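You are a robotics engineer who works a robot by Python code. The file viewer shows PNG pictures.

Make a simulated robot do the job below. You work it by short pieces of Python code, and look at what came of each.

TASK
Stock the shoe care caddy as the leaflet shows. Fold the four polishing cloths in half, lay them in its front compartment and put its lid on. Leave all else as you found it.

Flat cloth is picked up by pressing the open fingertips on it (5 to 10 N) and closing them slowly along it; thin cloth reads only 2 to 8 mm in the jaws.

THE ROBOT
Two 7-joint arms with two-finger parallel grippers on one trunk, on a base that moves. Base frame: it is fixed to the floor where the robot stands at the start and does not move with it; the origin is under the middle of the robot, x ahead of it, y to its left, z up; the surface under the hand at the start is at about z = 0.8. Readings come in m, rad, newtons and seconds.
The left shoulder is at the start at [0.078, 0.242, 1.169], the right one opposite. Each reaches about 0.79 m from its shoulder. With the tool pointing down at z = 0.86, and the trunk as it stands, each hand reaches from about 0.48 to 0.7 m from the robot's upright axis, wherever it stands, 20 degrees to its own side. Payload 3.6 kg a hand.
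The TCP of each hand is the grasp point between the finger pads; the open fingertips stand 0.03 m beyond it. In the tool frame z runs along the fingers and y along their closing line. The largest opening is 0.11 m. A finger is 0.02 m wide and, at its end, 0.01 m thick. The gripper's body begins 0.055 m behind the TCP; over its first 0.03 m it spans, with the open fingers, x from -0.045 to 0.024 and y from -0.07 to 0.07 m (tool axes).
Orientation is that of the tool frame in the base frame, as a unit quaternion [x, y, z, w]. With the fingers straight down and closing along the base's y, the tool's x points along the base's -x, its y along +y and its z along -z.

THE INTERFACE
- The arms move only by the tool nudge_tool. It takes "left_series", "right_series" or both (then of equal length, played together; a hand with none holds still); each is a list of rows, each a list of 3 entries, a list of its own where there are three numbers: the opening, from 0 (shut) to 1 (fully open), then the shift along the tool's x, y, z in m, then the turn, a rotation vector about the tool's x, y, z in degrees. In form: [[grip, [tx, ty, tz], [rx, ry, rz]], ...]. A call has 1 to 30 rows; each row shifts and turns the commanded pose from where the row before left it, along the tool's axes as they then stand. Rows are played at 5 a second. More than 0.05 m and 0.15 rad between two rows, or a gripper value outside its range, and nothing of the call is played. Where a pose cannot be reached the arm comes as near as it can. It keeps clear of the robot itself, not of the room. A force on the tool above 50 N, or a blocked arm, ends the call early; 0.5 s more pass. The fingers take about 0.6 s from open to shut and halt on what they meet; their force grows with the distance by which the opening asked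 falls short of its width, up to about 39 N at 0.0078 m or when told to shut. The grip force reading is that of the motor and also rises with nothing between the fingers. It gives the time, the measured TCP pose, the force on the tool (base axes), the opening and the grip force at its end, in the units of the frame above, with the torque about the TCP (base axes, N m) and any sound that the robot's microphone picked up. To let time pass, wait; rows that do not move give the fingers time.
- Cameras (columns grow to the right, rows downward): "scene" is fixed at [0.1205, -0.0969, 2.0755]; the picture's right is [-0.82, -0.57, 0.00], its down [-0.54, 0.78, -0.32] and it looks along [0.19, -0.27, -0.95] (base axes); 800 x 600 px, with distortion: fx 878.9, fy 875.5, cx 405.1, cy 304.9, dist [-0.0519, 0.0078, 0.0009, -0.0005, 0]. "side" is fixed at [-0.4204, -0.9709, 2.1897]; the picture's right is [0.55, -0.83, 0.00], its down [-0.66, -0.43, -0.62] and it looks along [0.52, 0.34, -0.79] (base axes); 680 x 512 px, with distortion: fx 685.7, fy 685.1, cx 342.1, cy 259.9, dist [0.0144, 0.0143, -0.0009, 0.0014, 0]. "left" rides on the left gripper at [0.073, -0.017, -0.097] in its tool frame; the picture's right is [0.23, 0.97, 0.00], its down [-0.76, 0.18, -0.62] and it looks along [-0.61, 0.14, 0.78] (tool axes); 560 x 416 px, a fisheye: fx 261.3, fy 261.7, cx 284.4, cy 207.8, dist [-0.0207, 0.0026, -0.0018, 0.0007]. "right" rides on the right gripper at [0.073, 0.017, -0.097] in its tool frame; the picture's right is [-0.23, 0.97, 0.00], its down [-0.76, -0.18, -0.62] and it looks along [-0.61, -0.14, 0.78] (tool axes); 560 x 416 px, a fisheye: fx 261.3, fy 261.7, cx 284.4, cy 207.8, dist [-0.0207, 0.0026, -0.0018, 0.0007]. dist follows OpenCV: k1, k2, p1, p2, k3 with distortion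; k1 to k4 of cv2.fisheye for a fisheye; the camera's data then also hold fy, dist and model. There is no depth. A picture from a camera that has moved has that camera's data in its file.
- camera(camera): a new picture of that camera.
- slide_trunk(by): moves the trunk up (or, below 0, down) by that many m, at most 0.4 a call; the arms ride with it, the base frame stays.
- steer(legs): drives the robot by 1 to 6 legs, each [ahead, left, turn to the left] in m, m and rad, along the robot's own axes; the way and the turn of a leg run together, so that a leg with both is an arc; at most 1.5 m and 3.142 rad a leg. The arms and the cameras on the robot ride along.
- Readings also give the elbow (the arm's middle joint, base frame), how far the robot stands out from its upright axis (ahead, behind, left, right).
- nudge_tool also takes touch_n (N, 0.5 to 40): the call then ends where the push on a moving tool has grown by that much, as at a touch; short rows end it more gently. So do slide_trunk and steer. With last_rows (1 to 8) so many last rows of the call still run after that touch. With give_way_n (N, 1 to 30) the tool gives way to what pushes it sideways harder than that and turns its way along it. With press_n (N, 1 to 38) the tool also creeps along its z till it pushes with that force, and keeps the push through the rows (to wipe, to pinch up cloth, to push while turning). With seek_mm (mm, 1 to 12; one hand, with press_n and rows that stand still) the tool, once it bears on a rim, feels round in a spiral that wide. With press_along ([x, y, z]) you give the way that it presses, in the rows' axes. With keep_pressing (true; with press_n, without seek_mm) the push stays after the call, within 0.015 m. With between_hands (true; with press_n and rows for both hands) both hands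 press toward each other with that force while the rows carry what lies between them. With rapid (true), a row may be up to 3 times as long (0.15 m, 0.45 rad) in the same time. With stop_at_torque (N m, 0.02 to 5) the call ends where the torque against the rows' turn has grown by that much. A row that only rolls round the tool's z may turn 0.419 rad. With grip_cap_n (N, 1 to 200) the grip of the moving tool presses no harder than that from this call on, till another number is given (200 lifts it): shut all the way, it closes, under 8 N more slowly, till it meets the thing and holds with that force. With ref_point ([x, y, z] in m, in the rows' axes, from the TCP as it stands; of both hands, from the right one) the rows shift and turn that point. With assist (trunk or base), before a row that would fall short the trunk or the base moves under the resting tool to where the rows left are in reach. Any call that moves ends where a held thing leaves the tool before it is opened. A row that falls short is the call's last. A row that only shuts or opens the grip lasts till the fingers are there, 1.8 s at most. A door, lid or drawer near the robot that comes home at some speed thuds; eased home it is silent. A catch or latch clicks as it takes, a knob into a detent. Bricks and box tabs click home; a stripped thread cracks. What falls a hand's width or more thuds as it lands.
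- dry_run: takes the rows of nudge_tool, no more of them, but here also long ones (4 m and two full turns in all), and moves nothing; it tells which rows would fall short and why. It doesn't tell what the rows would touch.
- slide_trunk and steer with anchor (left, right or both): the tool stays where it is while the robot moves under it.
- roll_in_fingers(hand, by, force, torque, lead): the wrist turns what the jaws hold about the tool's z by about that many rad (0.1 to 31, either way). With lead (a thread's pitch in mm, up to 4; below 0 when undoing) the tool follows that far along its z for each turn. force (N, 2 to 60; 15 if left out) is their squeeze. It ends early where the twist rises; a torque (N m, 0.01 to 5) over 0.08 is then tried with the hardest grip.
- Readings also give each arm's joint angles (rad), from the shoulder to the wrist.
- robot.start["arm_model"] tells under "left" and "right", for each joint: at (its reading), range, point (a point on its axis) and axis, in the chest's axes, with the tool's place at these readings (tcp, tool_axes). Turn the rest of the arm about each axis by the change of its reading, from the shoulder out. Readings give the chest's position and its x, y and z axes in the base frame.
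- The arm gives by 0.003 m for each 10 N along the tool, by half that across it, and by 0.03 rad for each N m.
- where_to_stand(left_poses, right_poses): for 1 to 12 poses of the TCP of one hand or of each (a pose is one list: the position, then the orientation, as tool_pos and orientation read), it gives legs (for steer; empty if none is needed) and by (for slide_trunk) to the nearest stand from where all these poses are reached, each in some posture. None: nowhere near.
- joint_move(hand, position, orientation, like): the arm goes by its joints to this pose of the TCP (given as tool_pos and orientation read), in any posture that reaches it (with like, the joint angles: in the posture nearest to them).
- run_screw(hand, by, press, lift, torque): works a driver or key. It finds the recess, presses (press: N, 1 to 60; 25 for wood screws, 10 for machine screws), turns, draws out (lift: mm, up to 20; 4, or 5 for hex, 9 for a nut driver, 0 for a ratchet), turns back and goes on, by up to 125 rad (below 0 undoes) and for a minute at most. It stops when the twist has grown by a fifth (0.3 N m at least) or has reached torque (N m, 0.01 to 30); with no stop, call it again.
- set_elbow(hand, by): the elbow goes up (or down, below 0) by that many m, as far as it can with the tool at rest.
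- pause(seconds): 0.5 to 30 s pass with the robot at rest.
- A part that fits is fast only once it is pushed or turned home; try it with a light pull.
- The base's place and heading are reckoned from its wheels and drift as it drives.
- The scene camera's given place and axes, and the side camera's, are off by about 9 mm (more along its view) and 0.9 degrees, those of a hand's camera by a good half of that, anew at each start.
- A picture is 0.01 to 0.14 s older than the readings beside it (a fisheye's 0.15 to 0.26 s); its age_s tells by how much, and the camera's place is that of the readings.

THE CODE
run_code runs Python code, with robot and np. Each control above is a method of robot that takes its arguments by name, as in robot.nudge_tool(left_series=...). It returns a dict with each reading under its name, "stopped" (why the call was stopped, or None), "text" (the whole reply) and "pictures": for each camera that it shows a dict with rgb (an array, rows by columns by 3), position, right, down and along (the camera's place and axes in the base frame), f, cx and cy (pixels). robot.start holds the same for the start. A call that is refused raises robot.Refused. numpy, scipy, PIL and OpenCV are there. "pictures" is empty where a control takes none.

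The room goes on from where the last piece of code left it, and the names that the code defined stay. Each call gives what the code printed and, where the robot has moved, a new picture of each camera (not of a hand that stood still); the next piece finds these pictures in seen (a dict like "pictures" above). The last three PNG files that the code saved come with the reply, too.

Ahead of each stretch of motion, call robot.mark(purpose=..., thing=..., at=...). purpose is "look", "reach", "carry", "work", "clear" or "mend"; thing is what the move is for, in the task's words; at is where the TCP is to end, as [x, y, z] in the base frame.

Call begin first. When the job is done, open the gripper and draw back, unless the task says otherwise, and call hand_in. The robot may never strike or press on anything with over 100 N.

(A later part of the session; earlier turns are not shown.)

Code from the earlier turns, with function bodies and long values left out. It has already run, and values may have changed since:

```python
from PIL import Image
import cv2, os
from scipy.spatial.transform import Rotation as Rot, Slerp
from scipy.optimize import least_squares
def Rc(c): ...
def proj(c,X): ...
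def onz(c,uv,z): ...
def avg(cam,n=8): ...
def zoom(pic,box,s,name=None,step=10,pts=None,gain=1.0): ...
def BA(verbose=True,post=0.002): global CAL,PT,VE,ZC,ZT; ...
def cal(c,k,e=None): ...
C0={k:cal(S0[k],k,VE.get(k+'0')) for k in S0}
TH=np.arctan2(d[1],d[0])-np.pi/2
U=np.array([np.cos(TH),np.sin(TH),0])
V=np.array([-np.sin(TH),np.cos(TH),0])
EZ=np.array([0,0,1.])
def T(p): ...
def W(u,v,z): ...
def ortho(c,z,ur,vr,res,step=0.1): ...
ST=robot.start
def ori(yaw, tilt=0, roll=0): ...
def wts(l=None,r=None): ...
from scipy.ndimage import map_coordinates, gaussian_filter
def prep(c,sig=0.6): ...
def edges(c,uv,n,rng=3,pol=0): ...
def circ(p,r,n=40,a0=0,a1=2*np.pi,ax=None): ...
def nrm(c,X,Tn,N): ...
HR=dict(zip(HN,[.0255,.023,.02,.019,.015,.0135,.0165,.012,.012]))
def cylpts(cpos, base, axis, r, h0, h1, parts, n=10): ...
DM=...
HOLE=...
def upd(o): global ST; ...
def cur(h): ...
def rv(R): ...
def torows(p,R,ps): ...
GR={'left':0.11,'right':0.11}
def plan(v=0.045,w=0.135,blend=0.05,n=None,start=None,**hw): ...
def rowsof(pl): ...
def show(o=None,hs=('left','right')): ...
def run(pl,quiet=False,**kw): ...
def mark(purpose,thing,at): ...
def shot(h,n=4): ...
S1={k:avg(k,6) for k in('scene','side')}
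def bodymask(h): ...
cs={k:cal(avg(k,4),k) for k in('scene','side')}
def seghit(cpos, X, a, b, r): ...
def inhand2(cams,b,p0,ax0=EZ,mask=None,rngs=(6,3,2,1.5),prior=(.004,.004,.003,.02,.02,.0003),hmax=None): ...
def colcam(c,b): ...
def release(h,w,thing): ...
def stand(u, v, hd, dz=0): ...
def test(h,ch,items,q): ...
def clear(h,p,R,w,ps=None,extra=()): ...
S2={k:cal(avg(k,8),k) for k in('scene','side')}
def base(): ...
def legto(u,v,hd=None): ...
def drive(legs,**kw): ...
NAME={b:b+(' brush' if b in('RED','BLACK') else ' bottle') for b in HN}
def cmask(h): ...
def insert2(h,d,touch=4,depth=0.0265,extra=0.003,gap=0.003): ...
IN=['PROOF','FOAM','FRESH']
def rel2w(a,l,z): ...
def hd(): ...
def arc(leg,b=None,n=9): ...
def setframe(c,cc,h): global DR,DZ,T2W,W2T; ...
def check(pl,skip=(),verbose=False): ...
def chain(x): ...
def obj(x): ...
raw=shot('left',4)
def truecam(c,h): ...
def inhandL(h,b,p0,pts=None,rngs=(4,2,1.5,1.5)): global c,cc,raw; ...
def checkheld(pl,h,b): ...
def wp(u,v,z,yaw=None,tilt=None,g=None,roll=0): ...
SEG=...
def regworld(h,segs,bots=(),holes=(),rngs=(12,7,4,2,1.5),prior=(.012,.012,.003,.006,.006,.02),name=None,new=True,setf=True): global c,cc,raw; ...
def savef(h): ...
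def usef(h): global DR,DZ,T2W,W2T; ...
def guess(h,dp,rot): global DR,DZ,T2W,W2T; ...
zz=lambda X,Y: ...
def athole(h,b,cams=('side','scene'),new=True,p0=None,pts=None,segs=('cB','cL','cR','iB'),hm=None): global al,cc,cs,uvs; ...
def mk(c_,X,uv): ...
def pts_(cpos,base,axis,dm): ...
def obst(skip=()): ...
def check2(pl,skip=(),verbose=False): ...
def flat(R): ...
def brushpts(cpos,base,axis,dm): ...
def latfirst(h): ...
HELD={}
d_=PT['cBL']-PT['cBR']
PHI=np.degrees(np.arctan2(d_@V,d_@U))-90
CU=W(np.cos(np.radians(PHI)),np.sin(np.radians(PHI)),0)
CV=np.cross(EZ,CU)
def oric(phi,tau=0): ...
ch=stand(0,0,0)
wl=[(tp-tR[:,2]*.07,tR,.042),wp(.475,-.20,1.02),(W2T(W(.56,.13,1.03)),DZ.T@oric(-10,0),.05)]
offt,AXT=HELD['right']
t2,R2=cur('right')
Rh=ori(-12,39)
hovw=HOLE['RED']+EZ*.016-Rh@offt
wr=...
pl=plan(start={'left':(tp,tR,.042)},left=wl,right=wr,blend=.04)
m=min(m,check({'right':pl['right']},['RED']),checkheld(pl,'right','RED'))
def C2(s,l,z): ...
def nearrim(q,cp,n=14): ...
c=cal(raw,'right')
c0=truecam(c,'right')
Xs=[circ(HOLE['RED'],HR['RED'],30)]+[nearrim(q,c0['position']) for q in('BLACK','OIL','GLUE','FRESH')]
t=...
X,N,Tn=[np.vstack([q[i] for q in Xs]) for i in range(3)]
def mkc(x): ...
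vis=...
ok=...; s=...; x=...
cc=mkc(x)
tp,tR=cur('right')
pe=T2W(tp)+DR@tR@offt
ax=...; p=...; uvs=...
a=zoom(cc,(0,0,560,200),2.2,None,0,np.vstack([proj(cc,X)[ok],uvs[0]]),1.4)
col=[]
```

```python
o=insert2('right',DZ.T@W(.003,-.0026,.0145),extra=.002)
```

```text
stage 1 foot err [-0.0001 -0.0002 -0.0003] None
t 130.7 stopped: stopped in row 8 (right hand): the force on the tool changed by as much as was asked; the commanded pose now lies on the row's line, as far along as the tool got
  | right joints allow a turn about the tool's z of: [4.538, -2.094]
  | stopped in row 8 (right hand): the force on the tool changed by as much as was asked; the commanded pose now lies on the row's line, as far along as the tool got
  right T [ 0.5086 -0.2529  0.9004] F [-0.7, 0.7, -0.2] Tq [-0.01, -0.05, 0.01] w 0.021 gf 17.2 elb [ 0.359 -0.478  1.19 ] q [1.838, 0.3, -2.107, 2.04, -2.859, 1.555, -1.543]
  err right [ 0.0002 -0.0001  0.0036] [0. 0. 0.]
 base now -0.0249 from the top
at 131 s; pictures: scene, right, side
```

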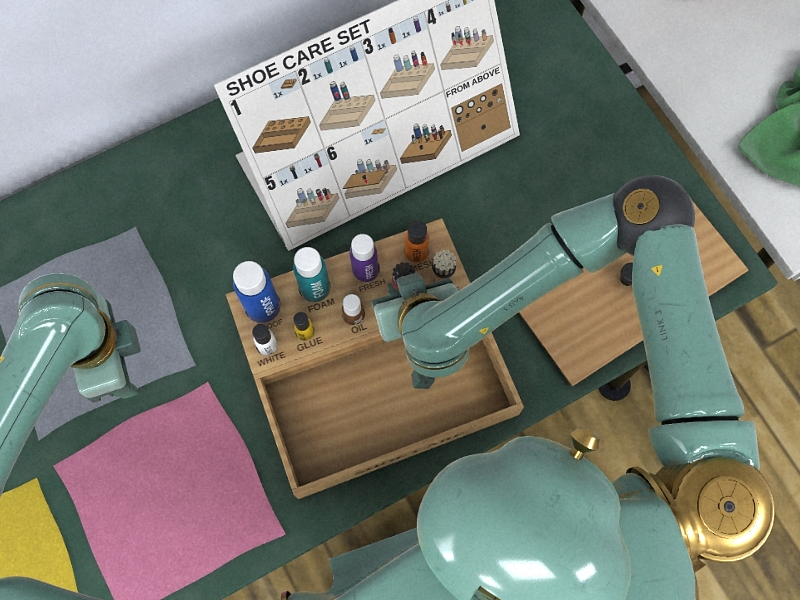

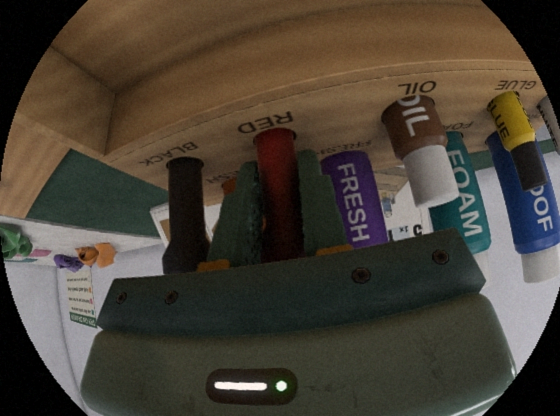

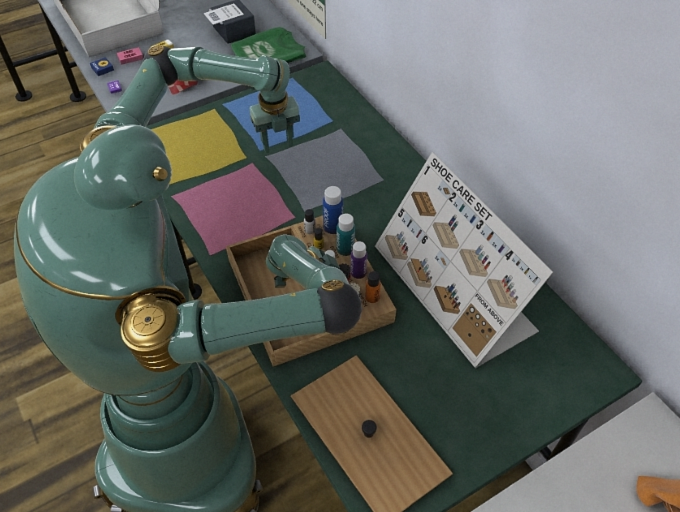

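```python
IN.append('RED')
def cmaskimg(im,name):
    f=gaussian_filter(im.astype(float),(1,1,0)); R,G,B=f[...,0],f[...,1],f[...,2]
    return {'pink':(R-G>18)&(B-G>4),'yellow':(R-B>38)&(G-B>35)&(R-G<28)&(R>70),'blue':(B-R>38)&(B-G>18)&(G>72),'grey':(B-G>2)&(np.abs(R-G)<16)&(B-R<32)&(R>68)&(B-R>4)}[name]
def outline(c,name,ctr,z=.802,half=.15):
    ur=(ctr[0]-half,ctr[0]+half); vr=(ctr[1]-half,ctr[1]+half); im=ortho(c,z,ur,vr,.001,0); m=cmaskimg(im,name).astype(np.uint8)
    m=cv2.morphologyEx(m,cv2.MORPH_OPEN,np.ones((3,3),np.uint8)); n,lab,st,_=cv2.connectedComponentsWithStats(m); k=1+st[1:,4].argmax(); m=(lab==k).astype(np.uint8)
    ct=max(cv2.findContours(m,cv2.RETR_EXTERNAL,cv2.CHAIN_APPROX_NONE)[0],key=len)[:,0]
    return np.c_[ur[1]-ct[:,1]*.001,vr[1]-ct[:,0]*.001],im,ct
CL=dict(pink=(.435,.185),grey=(.727,.186),yellow=(.43,.474),blue=(.725,.47)); OUT={}; ims=[]
for nm in CL:
    for k in(['side','scene'] if nm in('pink','grey') else ['side']):
        P_,im,ct=outline(S2[k],nm,CL[nm]); OUT[nm,k]=P_; im=im.copy(); im[ct[:,1],ct[:,0]]=(255,0,0); ims.append(im[:300,:300])
        vs=np.round(np.arange(-.11,.111,.0275)+CL[nm][1],3); lo=[];hi=[]
        for v in vs: s=P_[np.abs(P_[:,1]-v)<.003,0]; lo.append(s.min());hi.append(s.max())
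        s=P_[np.abs(P_[:,0]-CL[nm][0])<.005,1]; print(nm,k,'v mid-line %.4f %.4f'%(s.min(),s.max()),'\n  v',vs,'\n  mid',((np.array(lo)+hi)/2).round(4),'\n  len',(np.array(hi)-lo).round(3))
Image.fromarray(np.vstack([np.hstack(ims[:3]),np.hstack(ims[3:])])).save('a.png')
```

```text
pink side v mid-line 0.0570 0.3040 
  v [0.075 0.102 0.13  0.157 0.185 0.212 0.24  0.267 0.295] 
  mid [0.4845 0.467  0.4605 0.445  0.4395 0.436  0.4365 0.4345 0.431 ] 
  len [0.151 0.184 0.203 0.24  0.253 0.246 0.245 0.247 0.25 ]
pink scene v mid-line 0.0530 0.3060 
  v [0.075 0.102 0.13  0.157 0.185 0.212 0.24  0.267 0.295] 
  mid [0.436  0.437  0.439  0.44   0.44   0.4395 0.438  0.4405 0.4475] 
  len [0.25  0.246 0.248 0.252 0.254 0.251 0.248 0.237 0.221]
grey side v mid-line 0.0510 0.2850 
  v [0.076 0.104 0.131 0.158 0.186 0.213 0.241 0.268 0.296] 
  mid [0.7675 0.77   0.785  0.7925 0.7945 0.79   0.79   0.7845 0.7935] 
  len [0.149 0.15  0.128 0.121 0.119 0.128 0.122 0.131 0.115]
grey scene v mid-line 0.0540 0.3070 
  v [0.076 0.104 0.131 0.158 0.186 0.213 0.241 0.268 0.296] 
  mid [0.72   0.7225 0.7265 0.729  0.73   0.7305 0.7305 0.73   0.71  ] 
  len [0.25  0.247 0.249 0.252 0.254 0.251 0.247 0.246 0.212]
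yellow side v mid-line 0.3360 0.5900 
  v [0.364 0.391 0.419 0.446 0.474 0.501 0.529 0.556 0.584] 
  mid [0.427  0.431  0.4355 0.4385 0.4395 0.44   0.4405 0.44   0.4375] 
  len [0.25  0.248 0.249 0.253 0.253 0.25  0.245 0.246 0.247]
blue side v mid-line 0.3970 0.5890 
  v [0.36  0.387 0.415 0.442 0.47  0.497 0.525 0.552 0.58 ] 
  mid [0.7245 0.726  0.727  0.728  0.728  0.7275 0.726  0.7235 0.72  ] 
  len [0.249 0.246 0.248 0.252 0.254 0.251 0.248 0.249 0.25 ]
at 131 s; pictures: a.png
```

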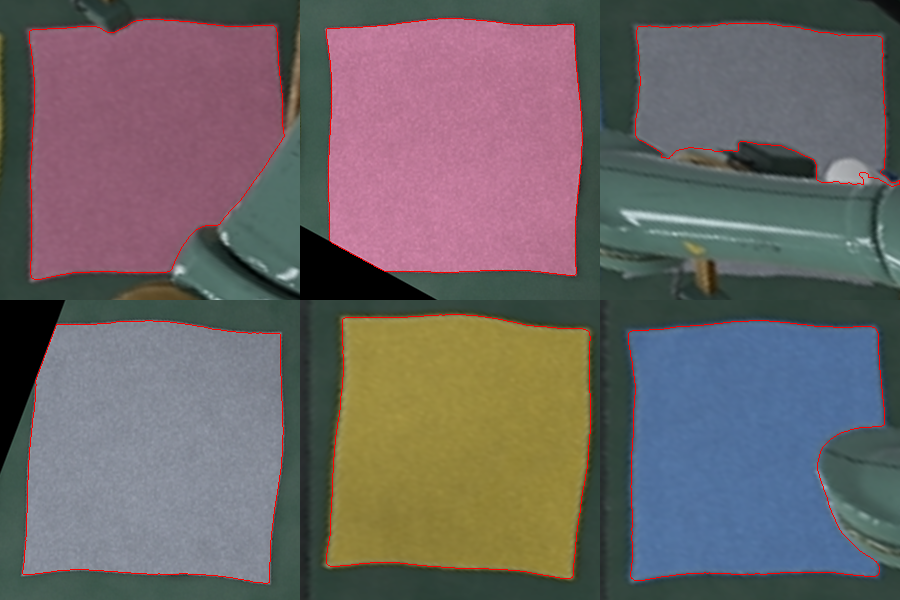

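```python
a=ortho(C0['side'],0.07,(-.35,.6),(-.45,1.0),.0016); a=(255*(a/255.)**(1/1.4)).astype(np.uint8); Image.fromarray(a).save('a.png')
s_=cal(avg('side',4),'side'); b=ortho(s_,0.07,(-.35,.6),(-.55,1.0),.0016); b=(255*(b/255.)**(1/1.4)).astype(np.uint8); Image.fromarray(b).save('b.png')
q=cal(S1['scene'],'scene'); print('right feet',T(onz(q,(614.3,387.5),.01)),T(onz(q,(659,361),.01)))
print(T(T2W(np.r_[base()[:2],.9])),hd())
```

```text
right feet [ 0.3318 -0.723   0.01  ] [ 0.3339 -0.8551  0.01  ]
[ 0.0435 -0.1055  0.8959] -11.30606406508437
at 131 s; pictures: a.png, b.png
```

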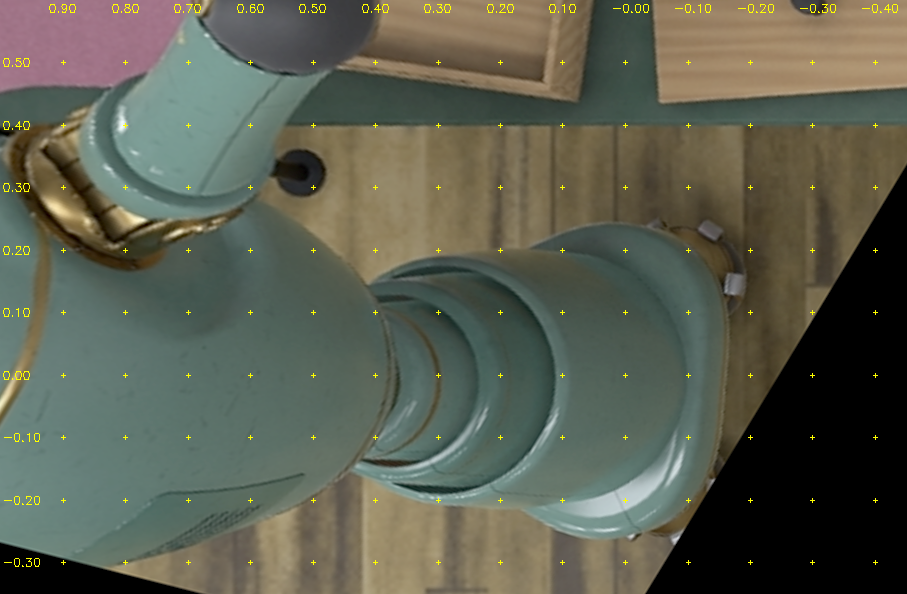

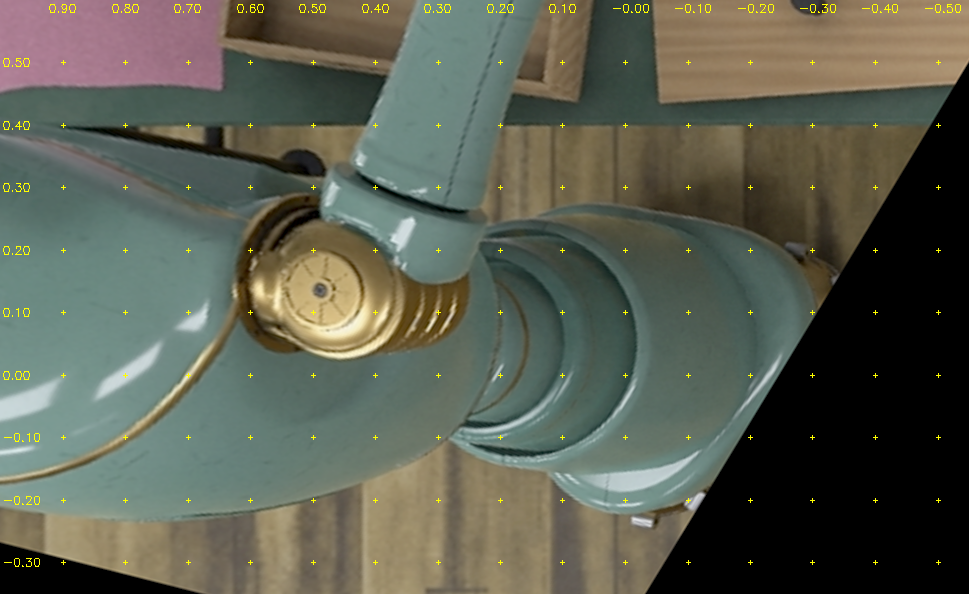

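```python
for a_ in(.60,.64,.67,.70,.74,.78):
    R=oric(hd()); print(a_,wts(l=[(rel2w(a_,.104,.83),R)],r=[(rel2w(a_,-.104,.83),R)]).replace('\n',' '))
tp,tR=cur('left')
for a_ in(.63,.66,.70,.74):
    print(a_,robot.dry_run(left_series=torows(tp,tR,[(rel2w(a_,.104,.83),oric(hd()),.05)]))['text'])
print(ST['trunk travel left (down, up)'],ST['chest position'],ST['chest axes'])
```

```text
0.6 legs: [] by: -0.2
0.64 legs: [[0.15, 0.0, 0.0]] by: 0.0
0.67 legs: [[0.15, 0.0, 0.0]] by: 0.0
0.7 legs: [[0.15, 0.0, 0.0]] by: 0.0
0.74 legs: [[0.15, 0.0, 0.0]] by: 0.0
0.78 legs: None by: None
0.63 every row is in reach
0.66 left hand would fall short: row 1 (row 1: the arm is stretched; short by 0.021 m and 0.0 rad; the last pose is in reach with the trunk moved by -0.15 m; with assist the robot looks for a place from which the rows are in reach)
0.7 left hand would fall short: row 1 (row 1: the arm is stretched; short by 0.066 m and 0.0 rad; the last pose is in reach with the trunk moved by -0.25 m; with assist the robot looks for a place from which the rows are in reach)
0.74 left hand would fall short: row 1 (row 1: the arm is stretched; short by 0.109 m and 0.0 rad; the last pose is in reach with the trunk moved by -0.2 m; with assist the robot looks for a place from which the rows are in reach)
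[-0.288, 0.475] [0.0439, -0.1434, 1.1744] [[0.7981, -0.5811, -0.159], [0.5886, 0.8084, -0.0001], [0.1286, -0.0935, 0.9873]]
at 131 s; pictures: scene, side
```

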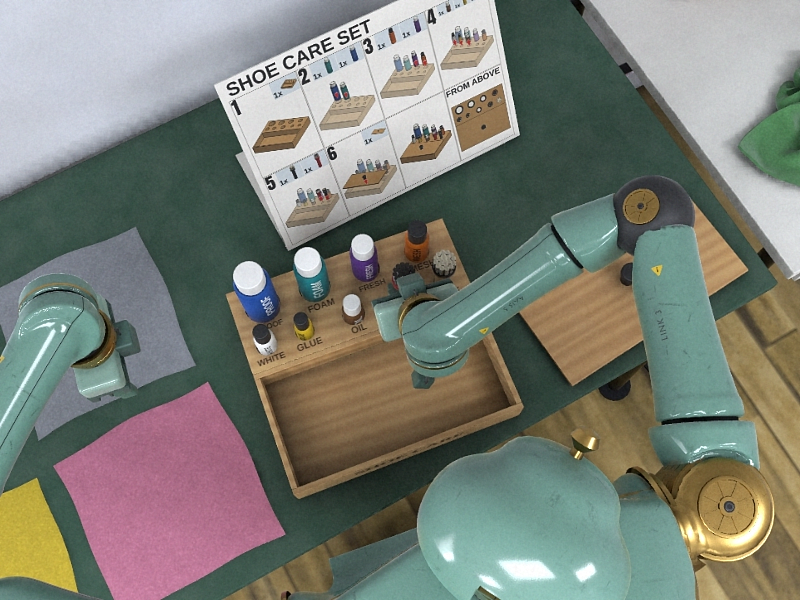

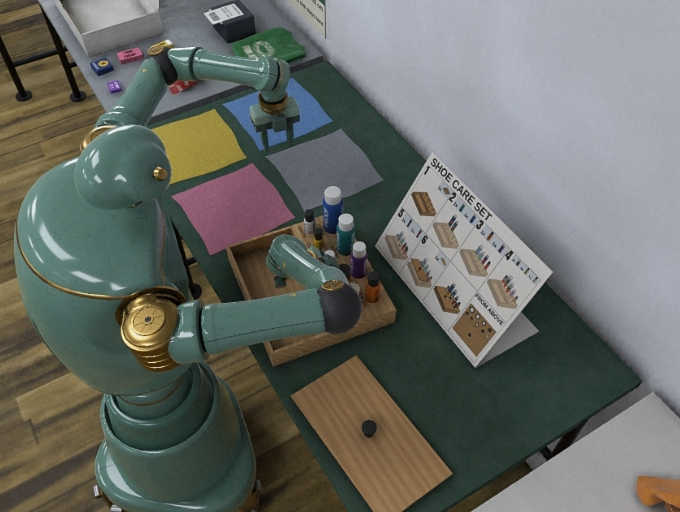

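```python
usef('right'); tp,tR=cur('right'); OPEN=.05; HS=.104
rd={h:(rel2w(.46,sg*HS,1.02),oric(hd())) for h,sg in(('left',1),('right',-1))}
wr=[(tp-flat(tR)*.04+EZ*.045,tR,.036),(tp-flat(tR)*.052+EZ*.10,DZ.T@ori(-22,26),None),(*rd['right'],OPEN)]
pl=plan(start={'right':(tp,tR,.036)},left=[(*rd['left'],OPEN)],right=wr,blend=.03)
m=check2(pl,['RED']); t=robot.dry_run(**rowsof(pl))['text']; print(m,t)
usef('right'); print([clear('right',T2W(p),DZ@R,g,None,[('RED',HOLE['RED'],.0166,.943)])['RED'] for p,R,g in pl['right']])
def legw(u,v,hdg): return legto(*T(W2T(W(u,v,.9)))[:2],hdg-np.degrees(rv(DZ)[2]))
leg=legw(-.025,.181,0); print(leg,arc(leg)[::2].round(3))
if m>.002 and t.startswith('every'):
    release('right',.036,NAME['RED']); mark('clear',NAME['RED'],rd['right'][0]); o=run(pl)
    if not o['stopped']: mark('reach','pink polishing cloth',W2T(W(.436,.077,.83))); o=drive([leg])
```

```text
check left 16 rows; near {'PROOF': 0.02} ik err 0.0000 margin 0.52
 check right 16 rows; near {'FRESH': 0.038, 'OIL': 0.023, 'BLACK': 0.007} ik err 0.0000 margin 0.05
0.007 every row is in reach
[-0.0, 0.013, 0.023, 0.031, 0.032, 0.032, 0.031, 0.032, 0.033, 0.034, 0.036, 0.038, 0.04, 0.043, 0.046, 0.047]
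[-0.09299335726394574, 0.2799128943116378, 0.17230684085400866] [[  0.045  -0.101 -11.306]
 [  0.034  -0.028  -8.838]
 [  0.021   0.044  -6.37 ]
 [  0.004   0.116  -3.902]
 [ -0.016   0.187  -1.434]]
t 135.2 stopped: None
  | left joints allow a turn about the tool's z of: [4.014, -3.316]
  | right joints allow a turn about the tool's z of: [4.363, -2.094]
  left T [ 0.516  -0.0897  1.0202] F [0.2, 0.1, -0.3] Tq [-0.02, 0.03, 0.0] w 0.0508 gf 0.1 elb [0.469 0.196 1.192] q [1.796, 0.527, -1.529, 1.841, 2.3, -1.986, 0.393]
  right T [ 0.4751 -0.2917  1.02  ] F [-0.2, 0.5, 0.3] Tq [-0.08, -0.02, 0.0] w 0.0512 gf 0.0 elb [ 0.324 -0.537  1.197] q [1.817, 0.532, -1.555, 1.852, -2.135, 1.97, -0.89]
  err left [-0.0006 -0.0006  0.0002] [-0.15  0.05 -0.35]
  err right [-0.0007  0.0014  0.    ] [-0.46 -0.1  -0.14]
t 137.6 stopped: None
  left T [0.4448 0.2706 1.0197] F [-0.1, -0.3, 0.0] Tq [0.03, 0.0, 0.0] w 0.0508 gf 0.2 elb [0.349 0.544 1.192] q [1.798, 0.525, -1.532, 1.838, 2.3, -1.986, 0.398]
  right T [0.4383 0.0639 1.0198] F [0.3, -0.4, 0.6] Tq [0.04, 0.04, 0.0] w 0.0512 gf 0.0 elb [ 0.331 -0.204  1.197] q [1.815, 0.536, -1.553, 1.852, -2.133, 1.969, -0.892]
 base [-0.0188  0.1779  0.    ] -1.16 [0.1099, 0.1444, 1.1748] [0.52, 0.31, 0.43, 0.44]
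at 138 s; pictures: scene, right, left, side
```

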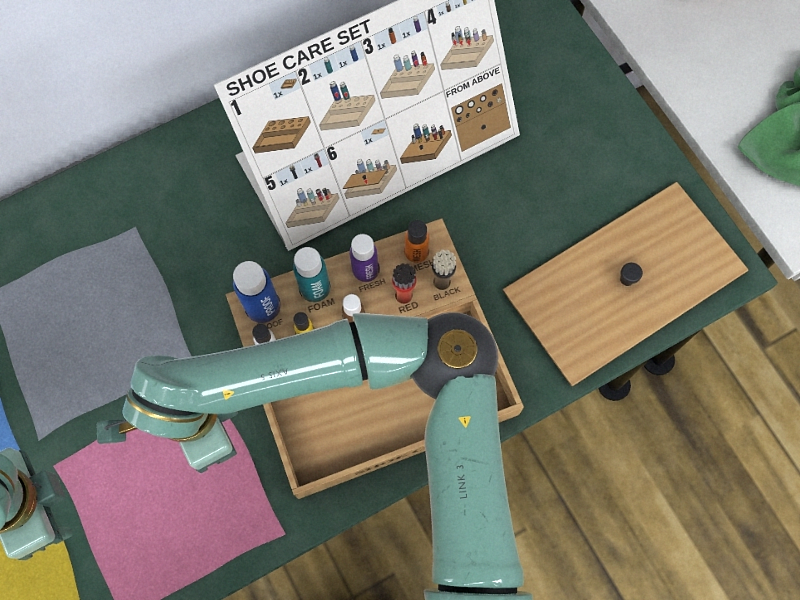

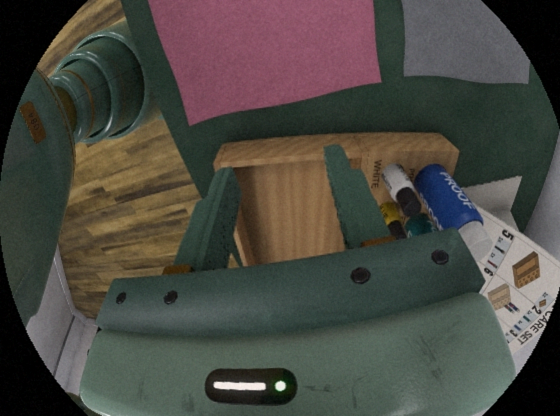

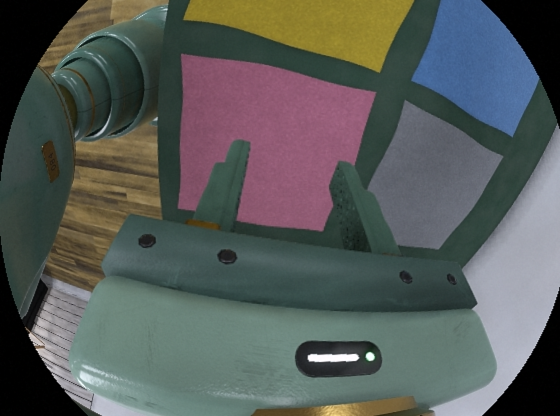

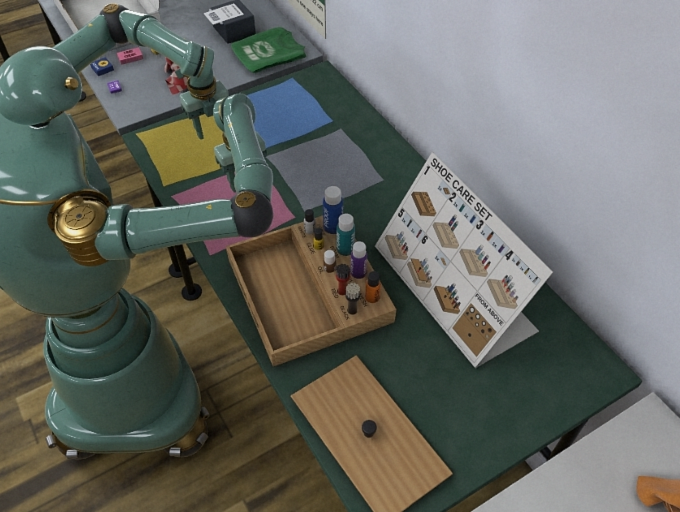

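```python
from scipy.ndimage import gaussian_filter1d
pics=[C0['side'],cal(S1['side'],'side'),S2['side'],s_,cal(avg('side',6),'side'),S2['scene']]
CO={}; ims=[]
for nm in CL:
    ctr=CL[nm]; ur=(ctr[0]-.145,ctr[0]+.145); vr=(ctr[1]-.145,ctr[1]+.145); ms=[]
    for q in pics:
        im=ortho(q,.802,ur,vr,.001,0); m=cv2.morphologyEx(cmaskimg(im,nm).astype(np.uint8),cv2.MORPH_OPEN,np.ones((5,5),np.uint8)); n,lab,st,_=cv2.connectedComponentsWithStats(m)
        if n>1: ms.append(lab==1+st[1:,4].argmax())
    m=(np.sum(ms,0)>=2).astype(np.uint8); ct=max(cv2.findContours(m,cv2.RETR_EXTERNAL,cv2.CHAIN_APPROX_NONE)[0],key=len)[:,0]
    P_=np.c_[ur[1]-ct[:,1]*.001,vr[1]-ct[:,0]*.001]; CO[nm]=P_; ims.append(cv2.cvtColor(m*255,cv2.COLOR_GRAY2RGB)[:290,:290])
Image.fromarray(np.hstack(ims)).save('b.png')
def clothcurve(nm):
    P_=gaussian_filter1d(CO[nm],3,axis=0,mode='wrap'); t=np.roll(P_,-4,0)-np.roll(P_,4,0); t/=np.linalg.norm(t,axis=1)[:,None]
    k=(np.abs(t).max(1)>.95)&(np.arange(len(t))%10==0); P_,t=P_[k],t[k]
    X=P_[:,:1]*U+P_[:,1:]*V+EZ*.802; Tn=t[:,:1]*U+t[:,1:]*V; return X,np.cross(Tn,EZ),Tn
def midline(nm,inset=.022):
    P_=CO[nm]; c_=P_.mean(0); s=P_[np.abs(P_[:,0]-c_[0])<.012,1]; vr,vl=s[s<c_[1]].mean(),s[s>c_[1]].mean(); out={}
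    for h,v in(('left',vl-inset),('right',vr+inset)):
        q=P_[np.abs(P_[:,1]-(v+(.008 if h=='right' else -.008)))<.006,0]; out[h]=W((q[q<c_[0]].mean()+q[q>c_[0]].mean())/2,v,.8)
    return out
for nm in CL: print(nm,{h:T(p) for h,p in midline(nm).items()})
ON=['pink','grey','yellow','blue']
def regw(h,segs=(),cloths=(),rngs=(12,7,4,2,1.5),prior=(.015,.015,.004,.008,.008,.02),new=True,extra=None):
    global raw,c,cc
    if new: raw=shot(h,4)
    c=cal(raw,h); c0=truecam(c,h); prep(c0)
    def mk(x):
        cc=dict(c0); dR=Rot.from_rotvec(x[3:]).as_matrix(); cc['position']=c0['position']+x[:3]; cc['right'],cc['down'],cc['along']=Rc(c0)@dR.T; return cc
    Xs=[clothcurve(n) for n in cloths]
    for s in segs:
        a,b=SEG[s]; n=int(np.clip(np.linalg.norm(b-a)/.01,10,80)); t=np.linspace(0.03,.97,n)[:,None]; d=(b-a)/np.linalg.norm(b-a); nn=np.cross(d,a-c0['position']); nn/=np.linalg.norm(nn)
        Xs.append((a*(1-t)+b*t,np.tile(nn,(n,1)),np.tile(d,(n,1))))
    X,N,Tn=[np.vstack([q[i] for q in Xs]) for i in range(3)]; vis=np.ones(len(X),bool); tp,tR=cur(h); w=ST[h+'_gripper_width']; tw=T2W(tp); tR=DR@tR
    for sg in(-1,1): vis&=~seghit(c0['position'],X,tw+tR@[0,sg*(w/2+.006),.022],tw+tR@[0,sg*(w/2+.01),-.05],.014)
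    x=np.zeros(6)
    for rng in rngs:
        cc=mk(x); uv,n=nrm(cc,X,Tn,N); e,g=edges(cc,uv,n,rng); ok=(g>5)&vis&bodymask(h)(uv)&(np.hypot(uv[:,0]-c['cx'],uv[:,1]-c['cy'])<272)
        if extra is not None: ok&=extra(uv)
        f=lambda x:np.r_[((((proj(mk(x),X)-e)*n).sum(1)))[ok]/max(1,rng/2.5),x/np.array(prior)]
        s=least_squares(f,x,loss='cauchy',f_scale=.7,x_scale=0.001); x=s.x
    cc=mk(x); setframe(c,cc,h); savef(h)
    print(' reg',h,'step',T(x[:3]),'med',round(np.median(np.abs(s.fun)),2),ok.sum(),'| true TCP',T(T2W(tp)),'true-told',T(T2W(tp)-tp),'DR',np.degrees(rv(DR)).round(2),'base',T(T2W(np.r_[base()[:2],.9]))[:2])
    return zoom(cc,(0,0,560,280),1.8,None,0,proj(cc,X)[ok],1.3)
ims=[]
for h in('left','right'): usef(h); ims.append(regw(h,['tabF','cL','iL','foot'],ON))
Image.fromarray(np.vstack(ims)).save('a.png')
```

```text
pink {'left': array([0.434 , 0.2815, 0.8   ]), 'right': array([0.4358, 0.0785, 0.8   ])}
grey {'left': array([0.7286, 0.2813, 0.8   ]), 'right': array([0.7195, 0.0733, 0.8   ])}
yellow {'left': array([0.44  , 0.5676, 0.8   ]), 'right': array([0.4276, 0.3577, 0.8   ])}
blue {'left': array([0.7225, 0.5664, 0.8   ]), 'right': array([0.7245, 0.358 , 0.8   ])}
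 reg left step [0.0014 0.0024 0.0018] med 0.22 231 | true TCP [0.4409 0.2786 1.0249] true-told [-0.0039  0.008   0.0052] DR [-0.34 -0.6   0.74] base [-0.0215  0.1799]
 reg right step [0.008  0.0014 0.0041] med 0.3 114 | true TCP [0.4379 0.0705 1.0203] true-told [-0.0004  0.0065  0.0005] DR [-0.36  0.64  0.57] base [-0.0203  0.1799]
at 138 s; pictures: b.png, a.png
```

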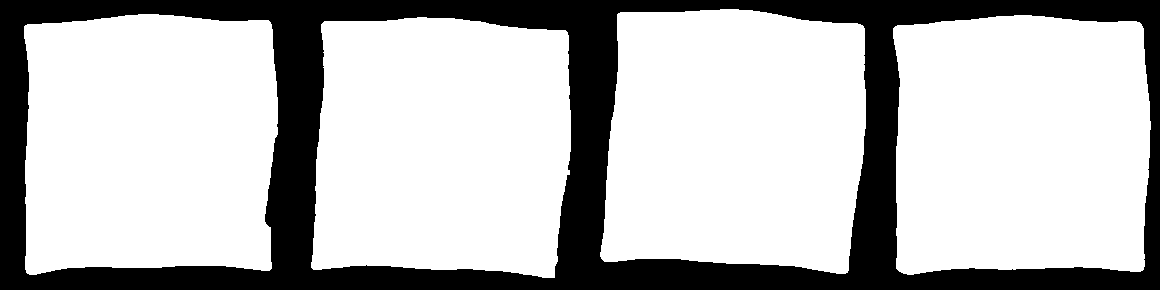

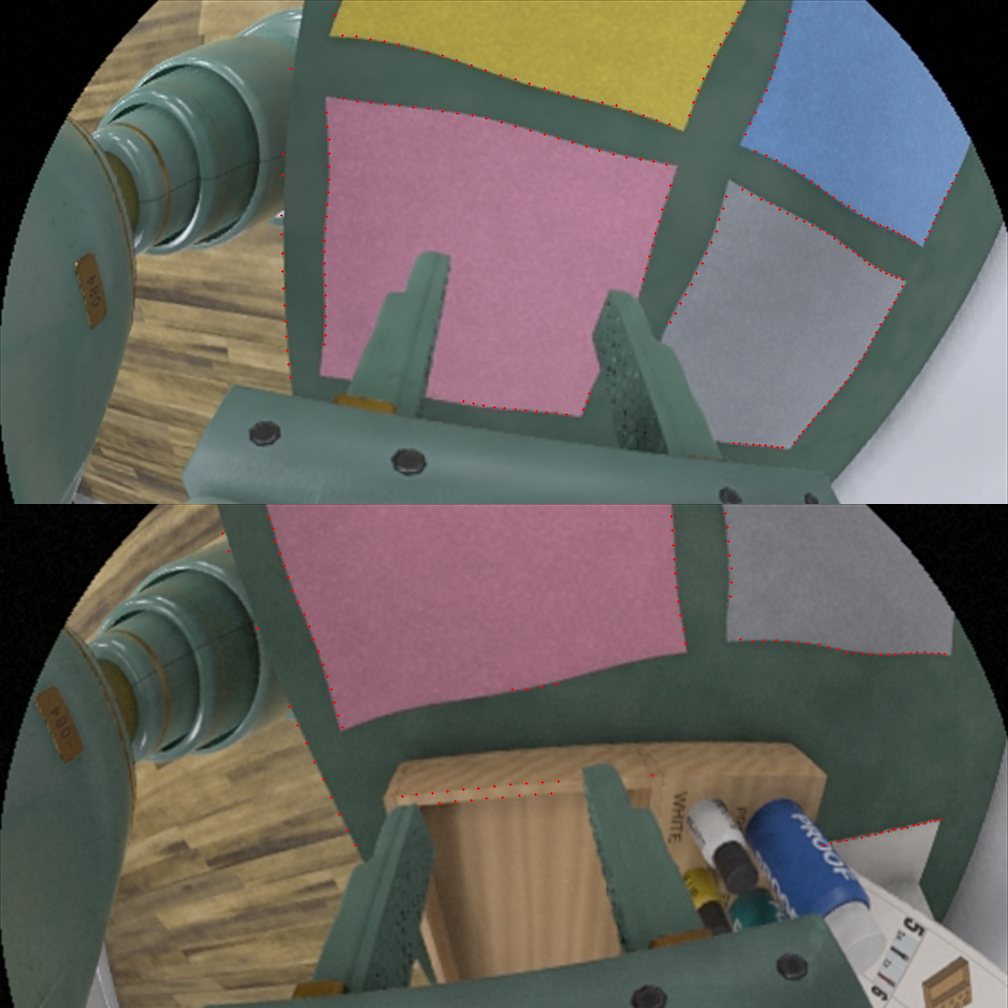

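```python
HS_=('left','right')
def downto(nm,z=.841,via=None,w=OPEN):
    global ML,PH
    ML=midline(nm,.02); d=ML['left']-ML['right']; PH=np.degrees(np.arctan2(d@V,d@U))-90; hw={}
    for h in HS_:
        usef(h); p=ML[h]+EZ*(z-.8); hw[h]=(via(h,p) if via else [])+[(W2T(p),DR.T@oric(PH),w)]
    return plan(blend=.04,**hw)
pl=downto('pink'); print(PH); m=check2(pl); t=robot.dry_run(**rowsof(pl))['text']; print(t)
if t.startswith('every'):
    o=run(pl); ims=[]
    for h in HS_:
        usef(h); ims.append(regw(h,['tabF','foot','tabB'],ON,rngs=(7,4,2,1.5),prior=(.003,.003,.003,.008,.008,.005))); print('   off',T(T2W(cur(h)[0])-ML[h]))
    Image.fromarray(np.vstack(ims)).save('a.png')
```

```text
0.5998131051293143
 check left 6 rows; near {'table': 0.008} ik err 0.0000 margin 0.61
 check right 6 rows; near {'table': 0.008} ik err 0.0000 margin 0.62
every row is in reach
t 139.2 stopped: None
  | left joints allow a turn about the tool's z of: [3.316, -2.793]
  | right joints allow a turn about the tool's z of: [4.189, -2.443]
  left T [0.4369 0.2765 0.8355] F [0.0, -0.1, -0.1] Tq [0.01, -0.01, 0.01] w 0.0508 gf 0.0 elb [0.334 0.541 1.074] q [1.382, 0.513, -1.597, 1.758, 1.777, -1.733, 0.246]
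  right T [0.4361 0.0713 0.8405] F [0.0, 0.4, 0.2] Tq [-0.06, 0.0, 0.01] w 0.0512 gf 0.1 elb [ 0.326 -0.192  1.094] q [1.468, 0.496, -1.691, 1.756, -2.337, 1.63, -0.784]
  err left [-0.0007  0.0009 -0.0003] [ 0.02 -0.09 -0.06]
  err right [-0.0002  0.0013 -0.    ] [0.17 0.03 0.28]
 reg left step [ 0.0016 -0.003   0.0031] med 0.48 119 | true TCP [0.4344 0.2816 0.8437] true-told [-0.0025  0.0051  0.0082] DR [-0.22 -0.63  0.65] base [-0.0203  0.1779]
   off [ 0.0007 -0.0019  0.0437]
 reg right step [ 0.0006 -0.0021  0.0019] med 0.42 46 | true TCP [0.4356 0.0749 0.8436] true-told [-0.0004  0.0036  0.0031] DR [-0.59  1.25  0.66] base [-0.0205  0.1763]
   off [-0.0002 -0.0016  0.0436]
at 139 s; pictures: scene, right, left, side, a.png
```

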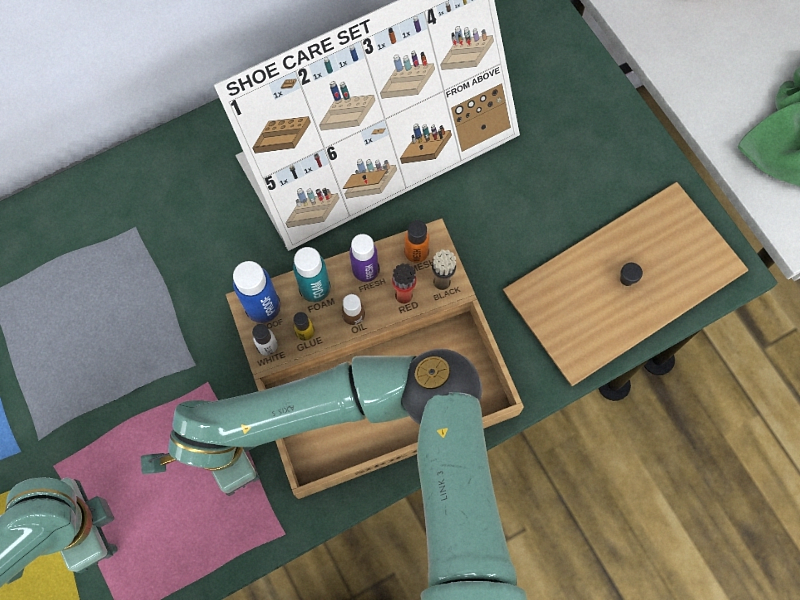

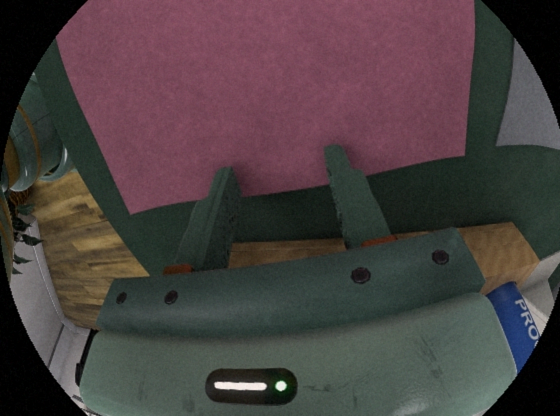

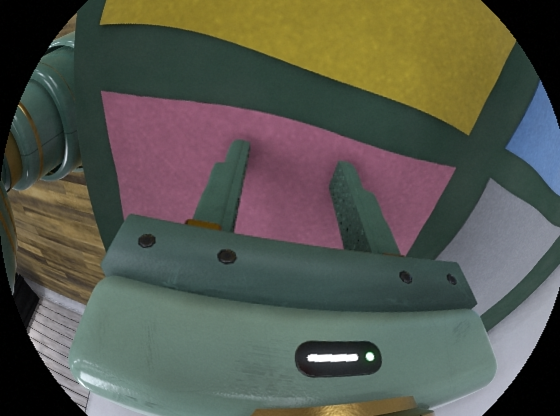

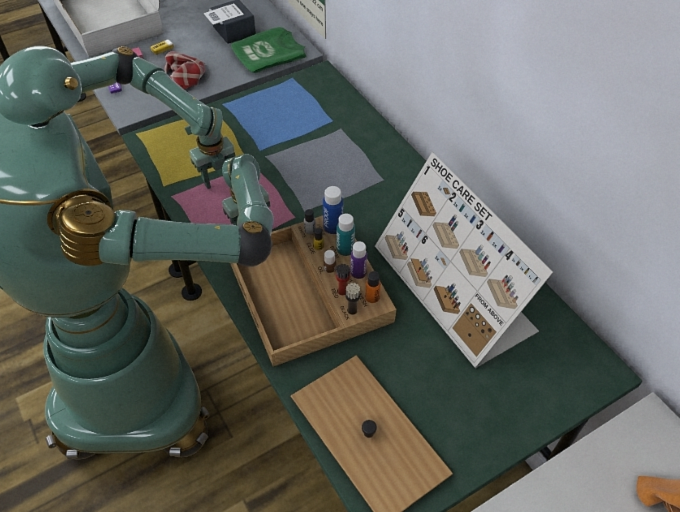

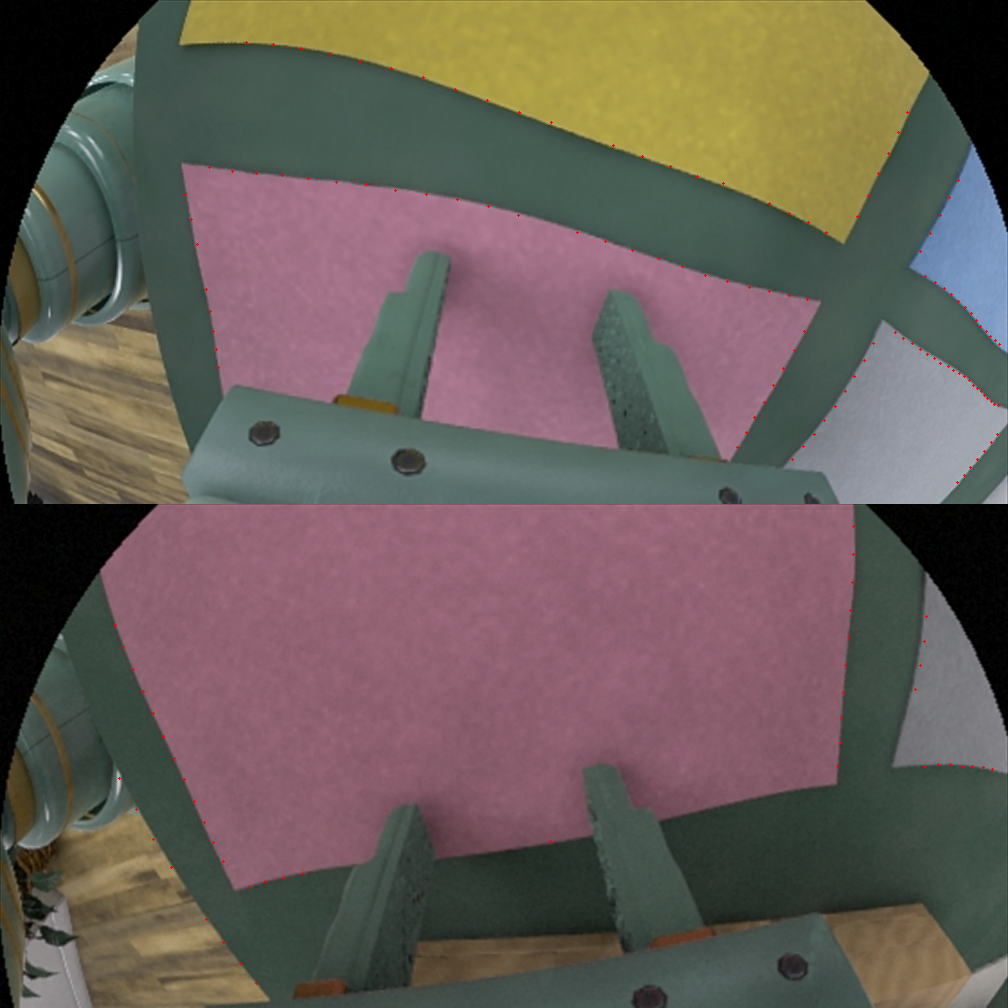

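```python
usef('right'); mark('work','pink polishing cloth',W2T(ML['right']+EZ*.032))
def pressrows(dz,n=5,w=OPEN):
    rs={}
    for h in HS_:
        usef(h); tp,tR=cur(h); d=W2T(ML[h])-tp; d[2]=-dz; d=tR.T@d
        rs[h+'_series']=[[w/.11,[float(x) for x in d*.6],[0,0,0]],[w/.11,[float(x) for x in d*.4],[0,0,0]]]+[[w/.11,[0,0,0],[0,0,0]]]*n
    return rs
o=upd(robot.nudge_tool(**pressrows(.007),press_n=7)); show(o)
```

```text
t 141.2 stopped: None
  | left joints allow a turn about the tool's z of: [3.316, -2.793]
  | right joints allow a turn about the tool's z of: [4.014, -2.443]
  left T [0.4363 0.2772 0.83  ] F [-0.6, -1.5, 5.6] Tq [-0.05, -0.06, -0.01] w 0.0481 gf 2.1 elb [0.332 0.543 1.07 ] q [1.368, 0.517, -1.597, 1.752, 1.758, -1.719, 0.236]
  right T [0.436  0.0718 0.8349] F [-2.7, -2.2, 6.3] Tq [-0.06, 0.06, 0.0] w 0.0485 gf 0.8 elb [ 0.328 -0.189  1.091] q [1.459, 0.487, -1.696, 1.74, -2.342, 1.623, -0.78]
at 141 s; pictures: scene, right, left, side
```

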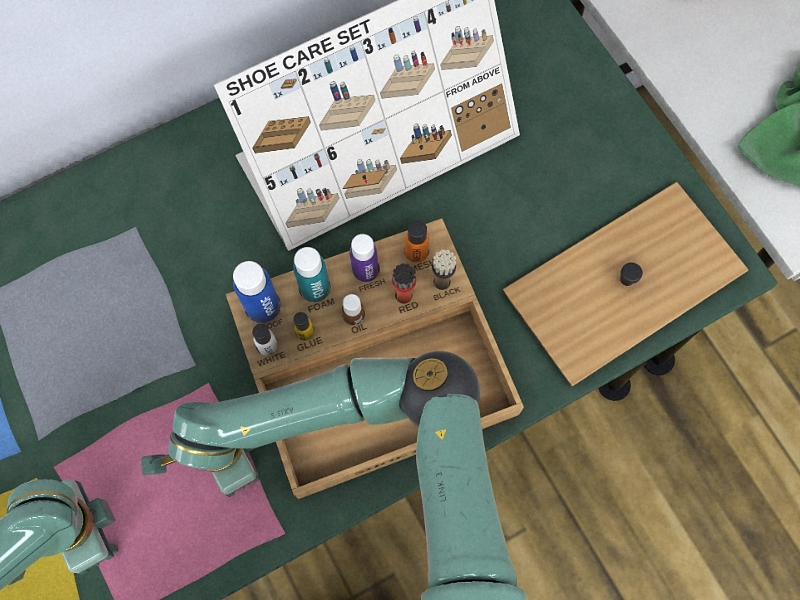

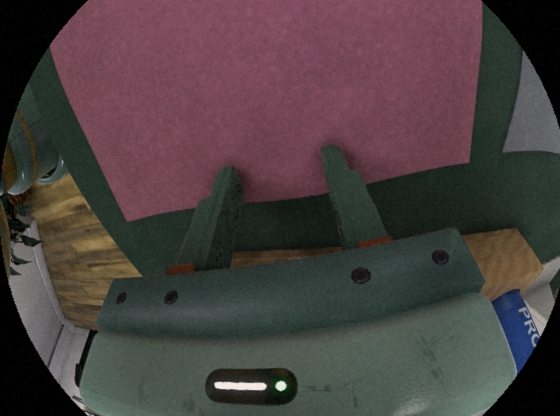

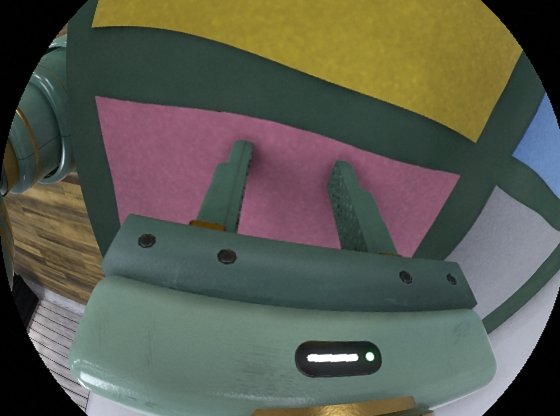

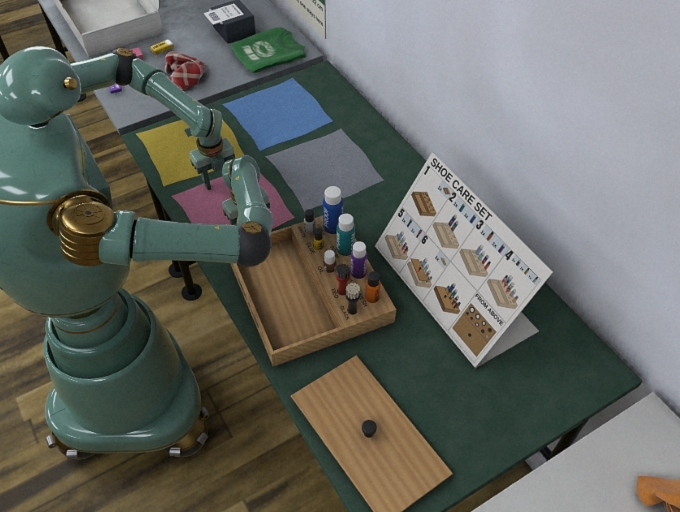

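```python
def closerows(w=OPEN,n=9): return [[float(w/.11*(1-(i+1)/n)),[0,0,0],[0,0,0]] for i in range(n)]+[[0,[0,0,0],[0,0,0]]]
o=upd(robot.nudge_tool(left_series=closerows(),right_series=closerows(),press_n=7,grip_cap_n=200)); show(o); GR['left']=GR['right']=0.
zoom(cal(avg('scene',2),'scene'),(30,360,320,600),3,'a.png',0)
```

```text
t 145.2 stopped: None
  | left joints allow a turn about the tool's z of: [3.316, -2.793]
  | right joints allow a turn about the tool's z of: [4.014, -2.443]
  left T [0.4361 0.2777 0.83  ] F [1.4, -0.1, 5.8] Tq [0.01, -0.03, -0.01] w 0.0023 gf 39.1 elb [0.331 0.544 1.07 ] q [1.367, 0.52, -1.595, 1.756, 1.754, -1.714, 0.237]
  right T [0.4359 0.0733 0.8349] F [-1.4, -0.4, 8.6] Tq [-0.09, 0.07, 0.0] w 0.0023 gf 39.1 elb [ 0.328 -0.188  1.091] q [1.461, 0.482, -1.7, 1.738, -2.344, 1.625, -0.775]
at 145 s; pictures: scene, right, left, side, a.png
```

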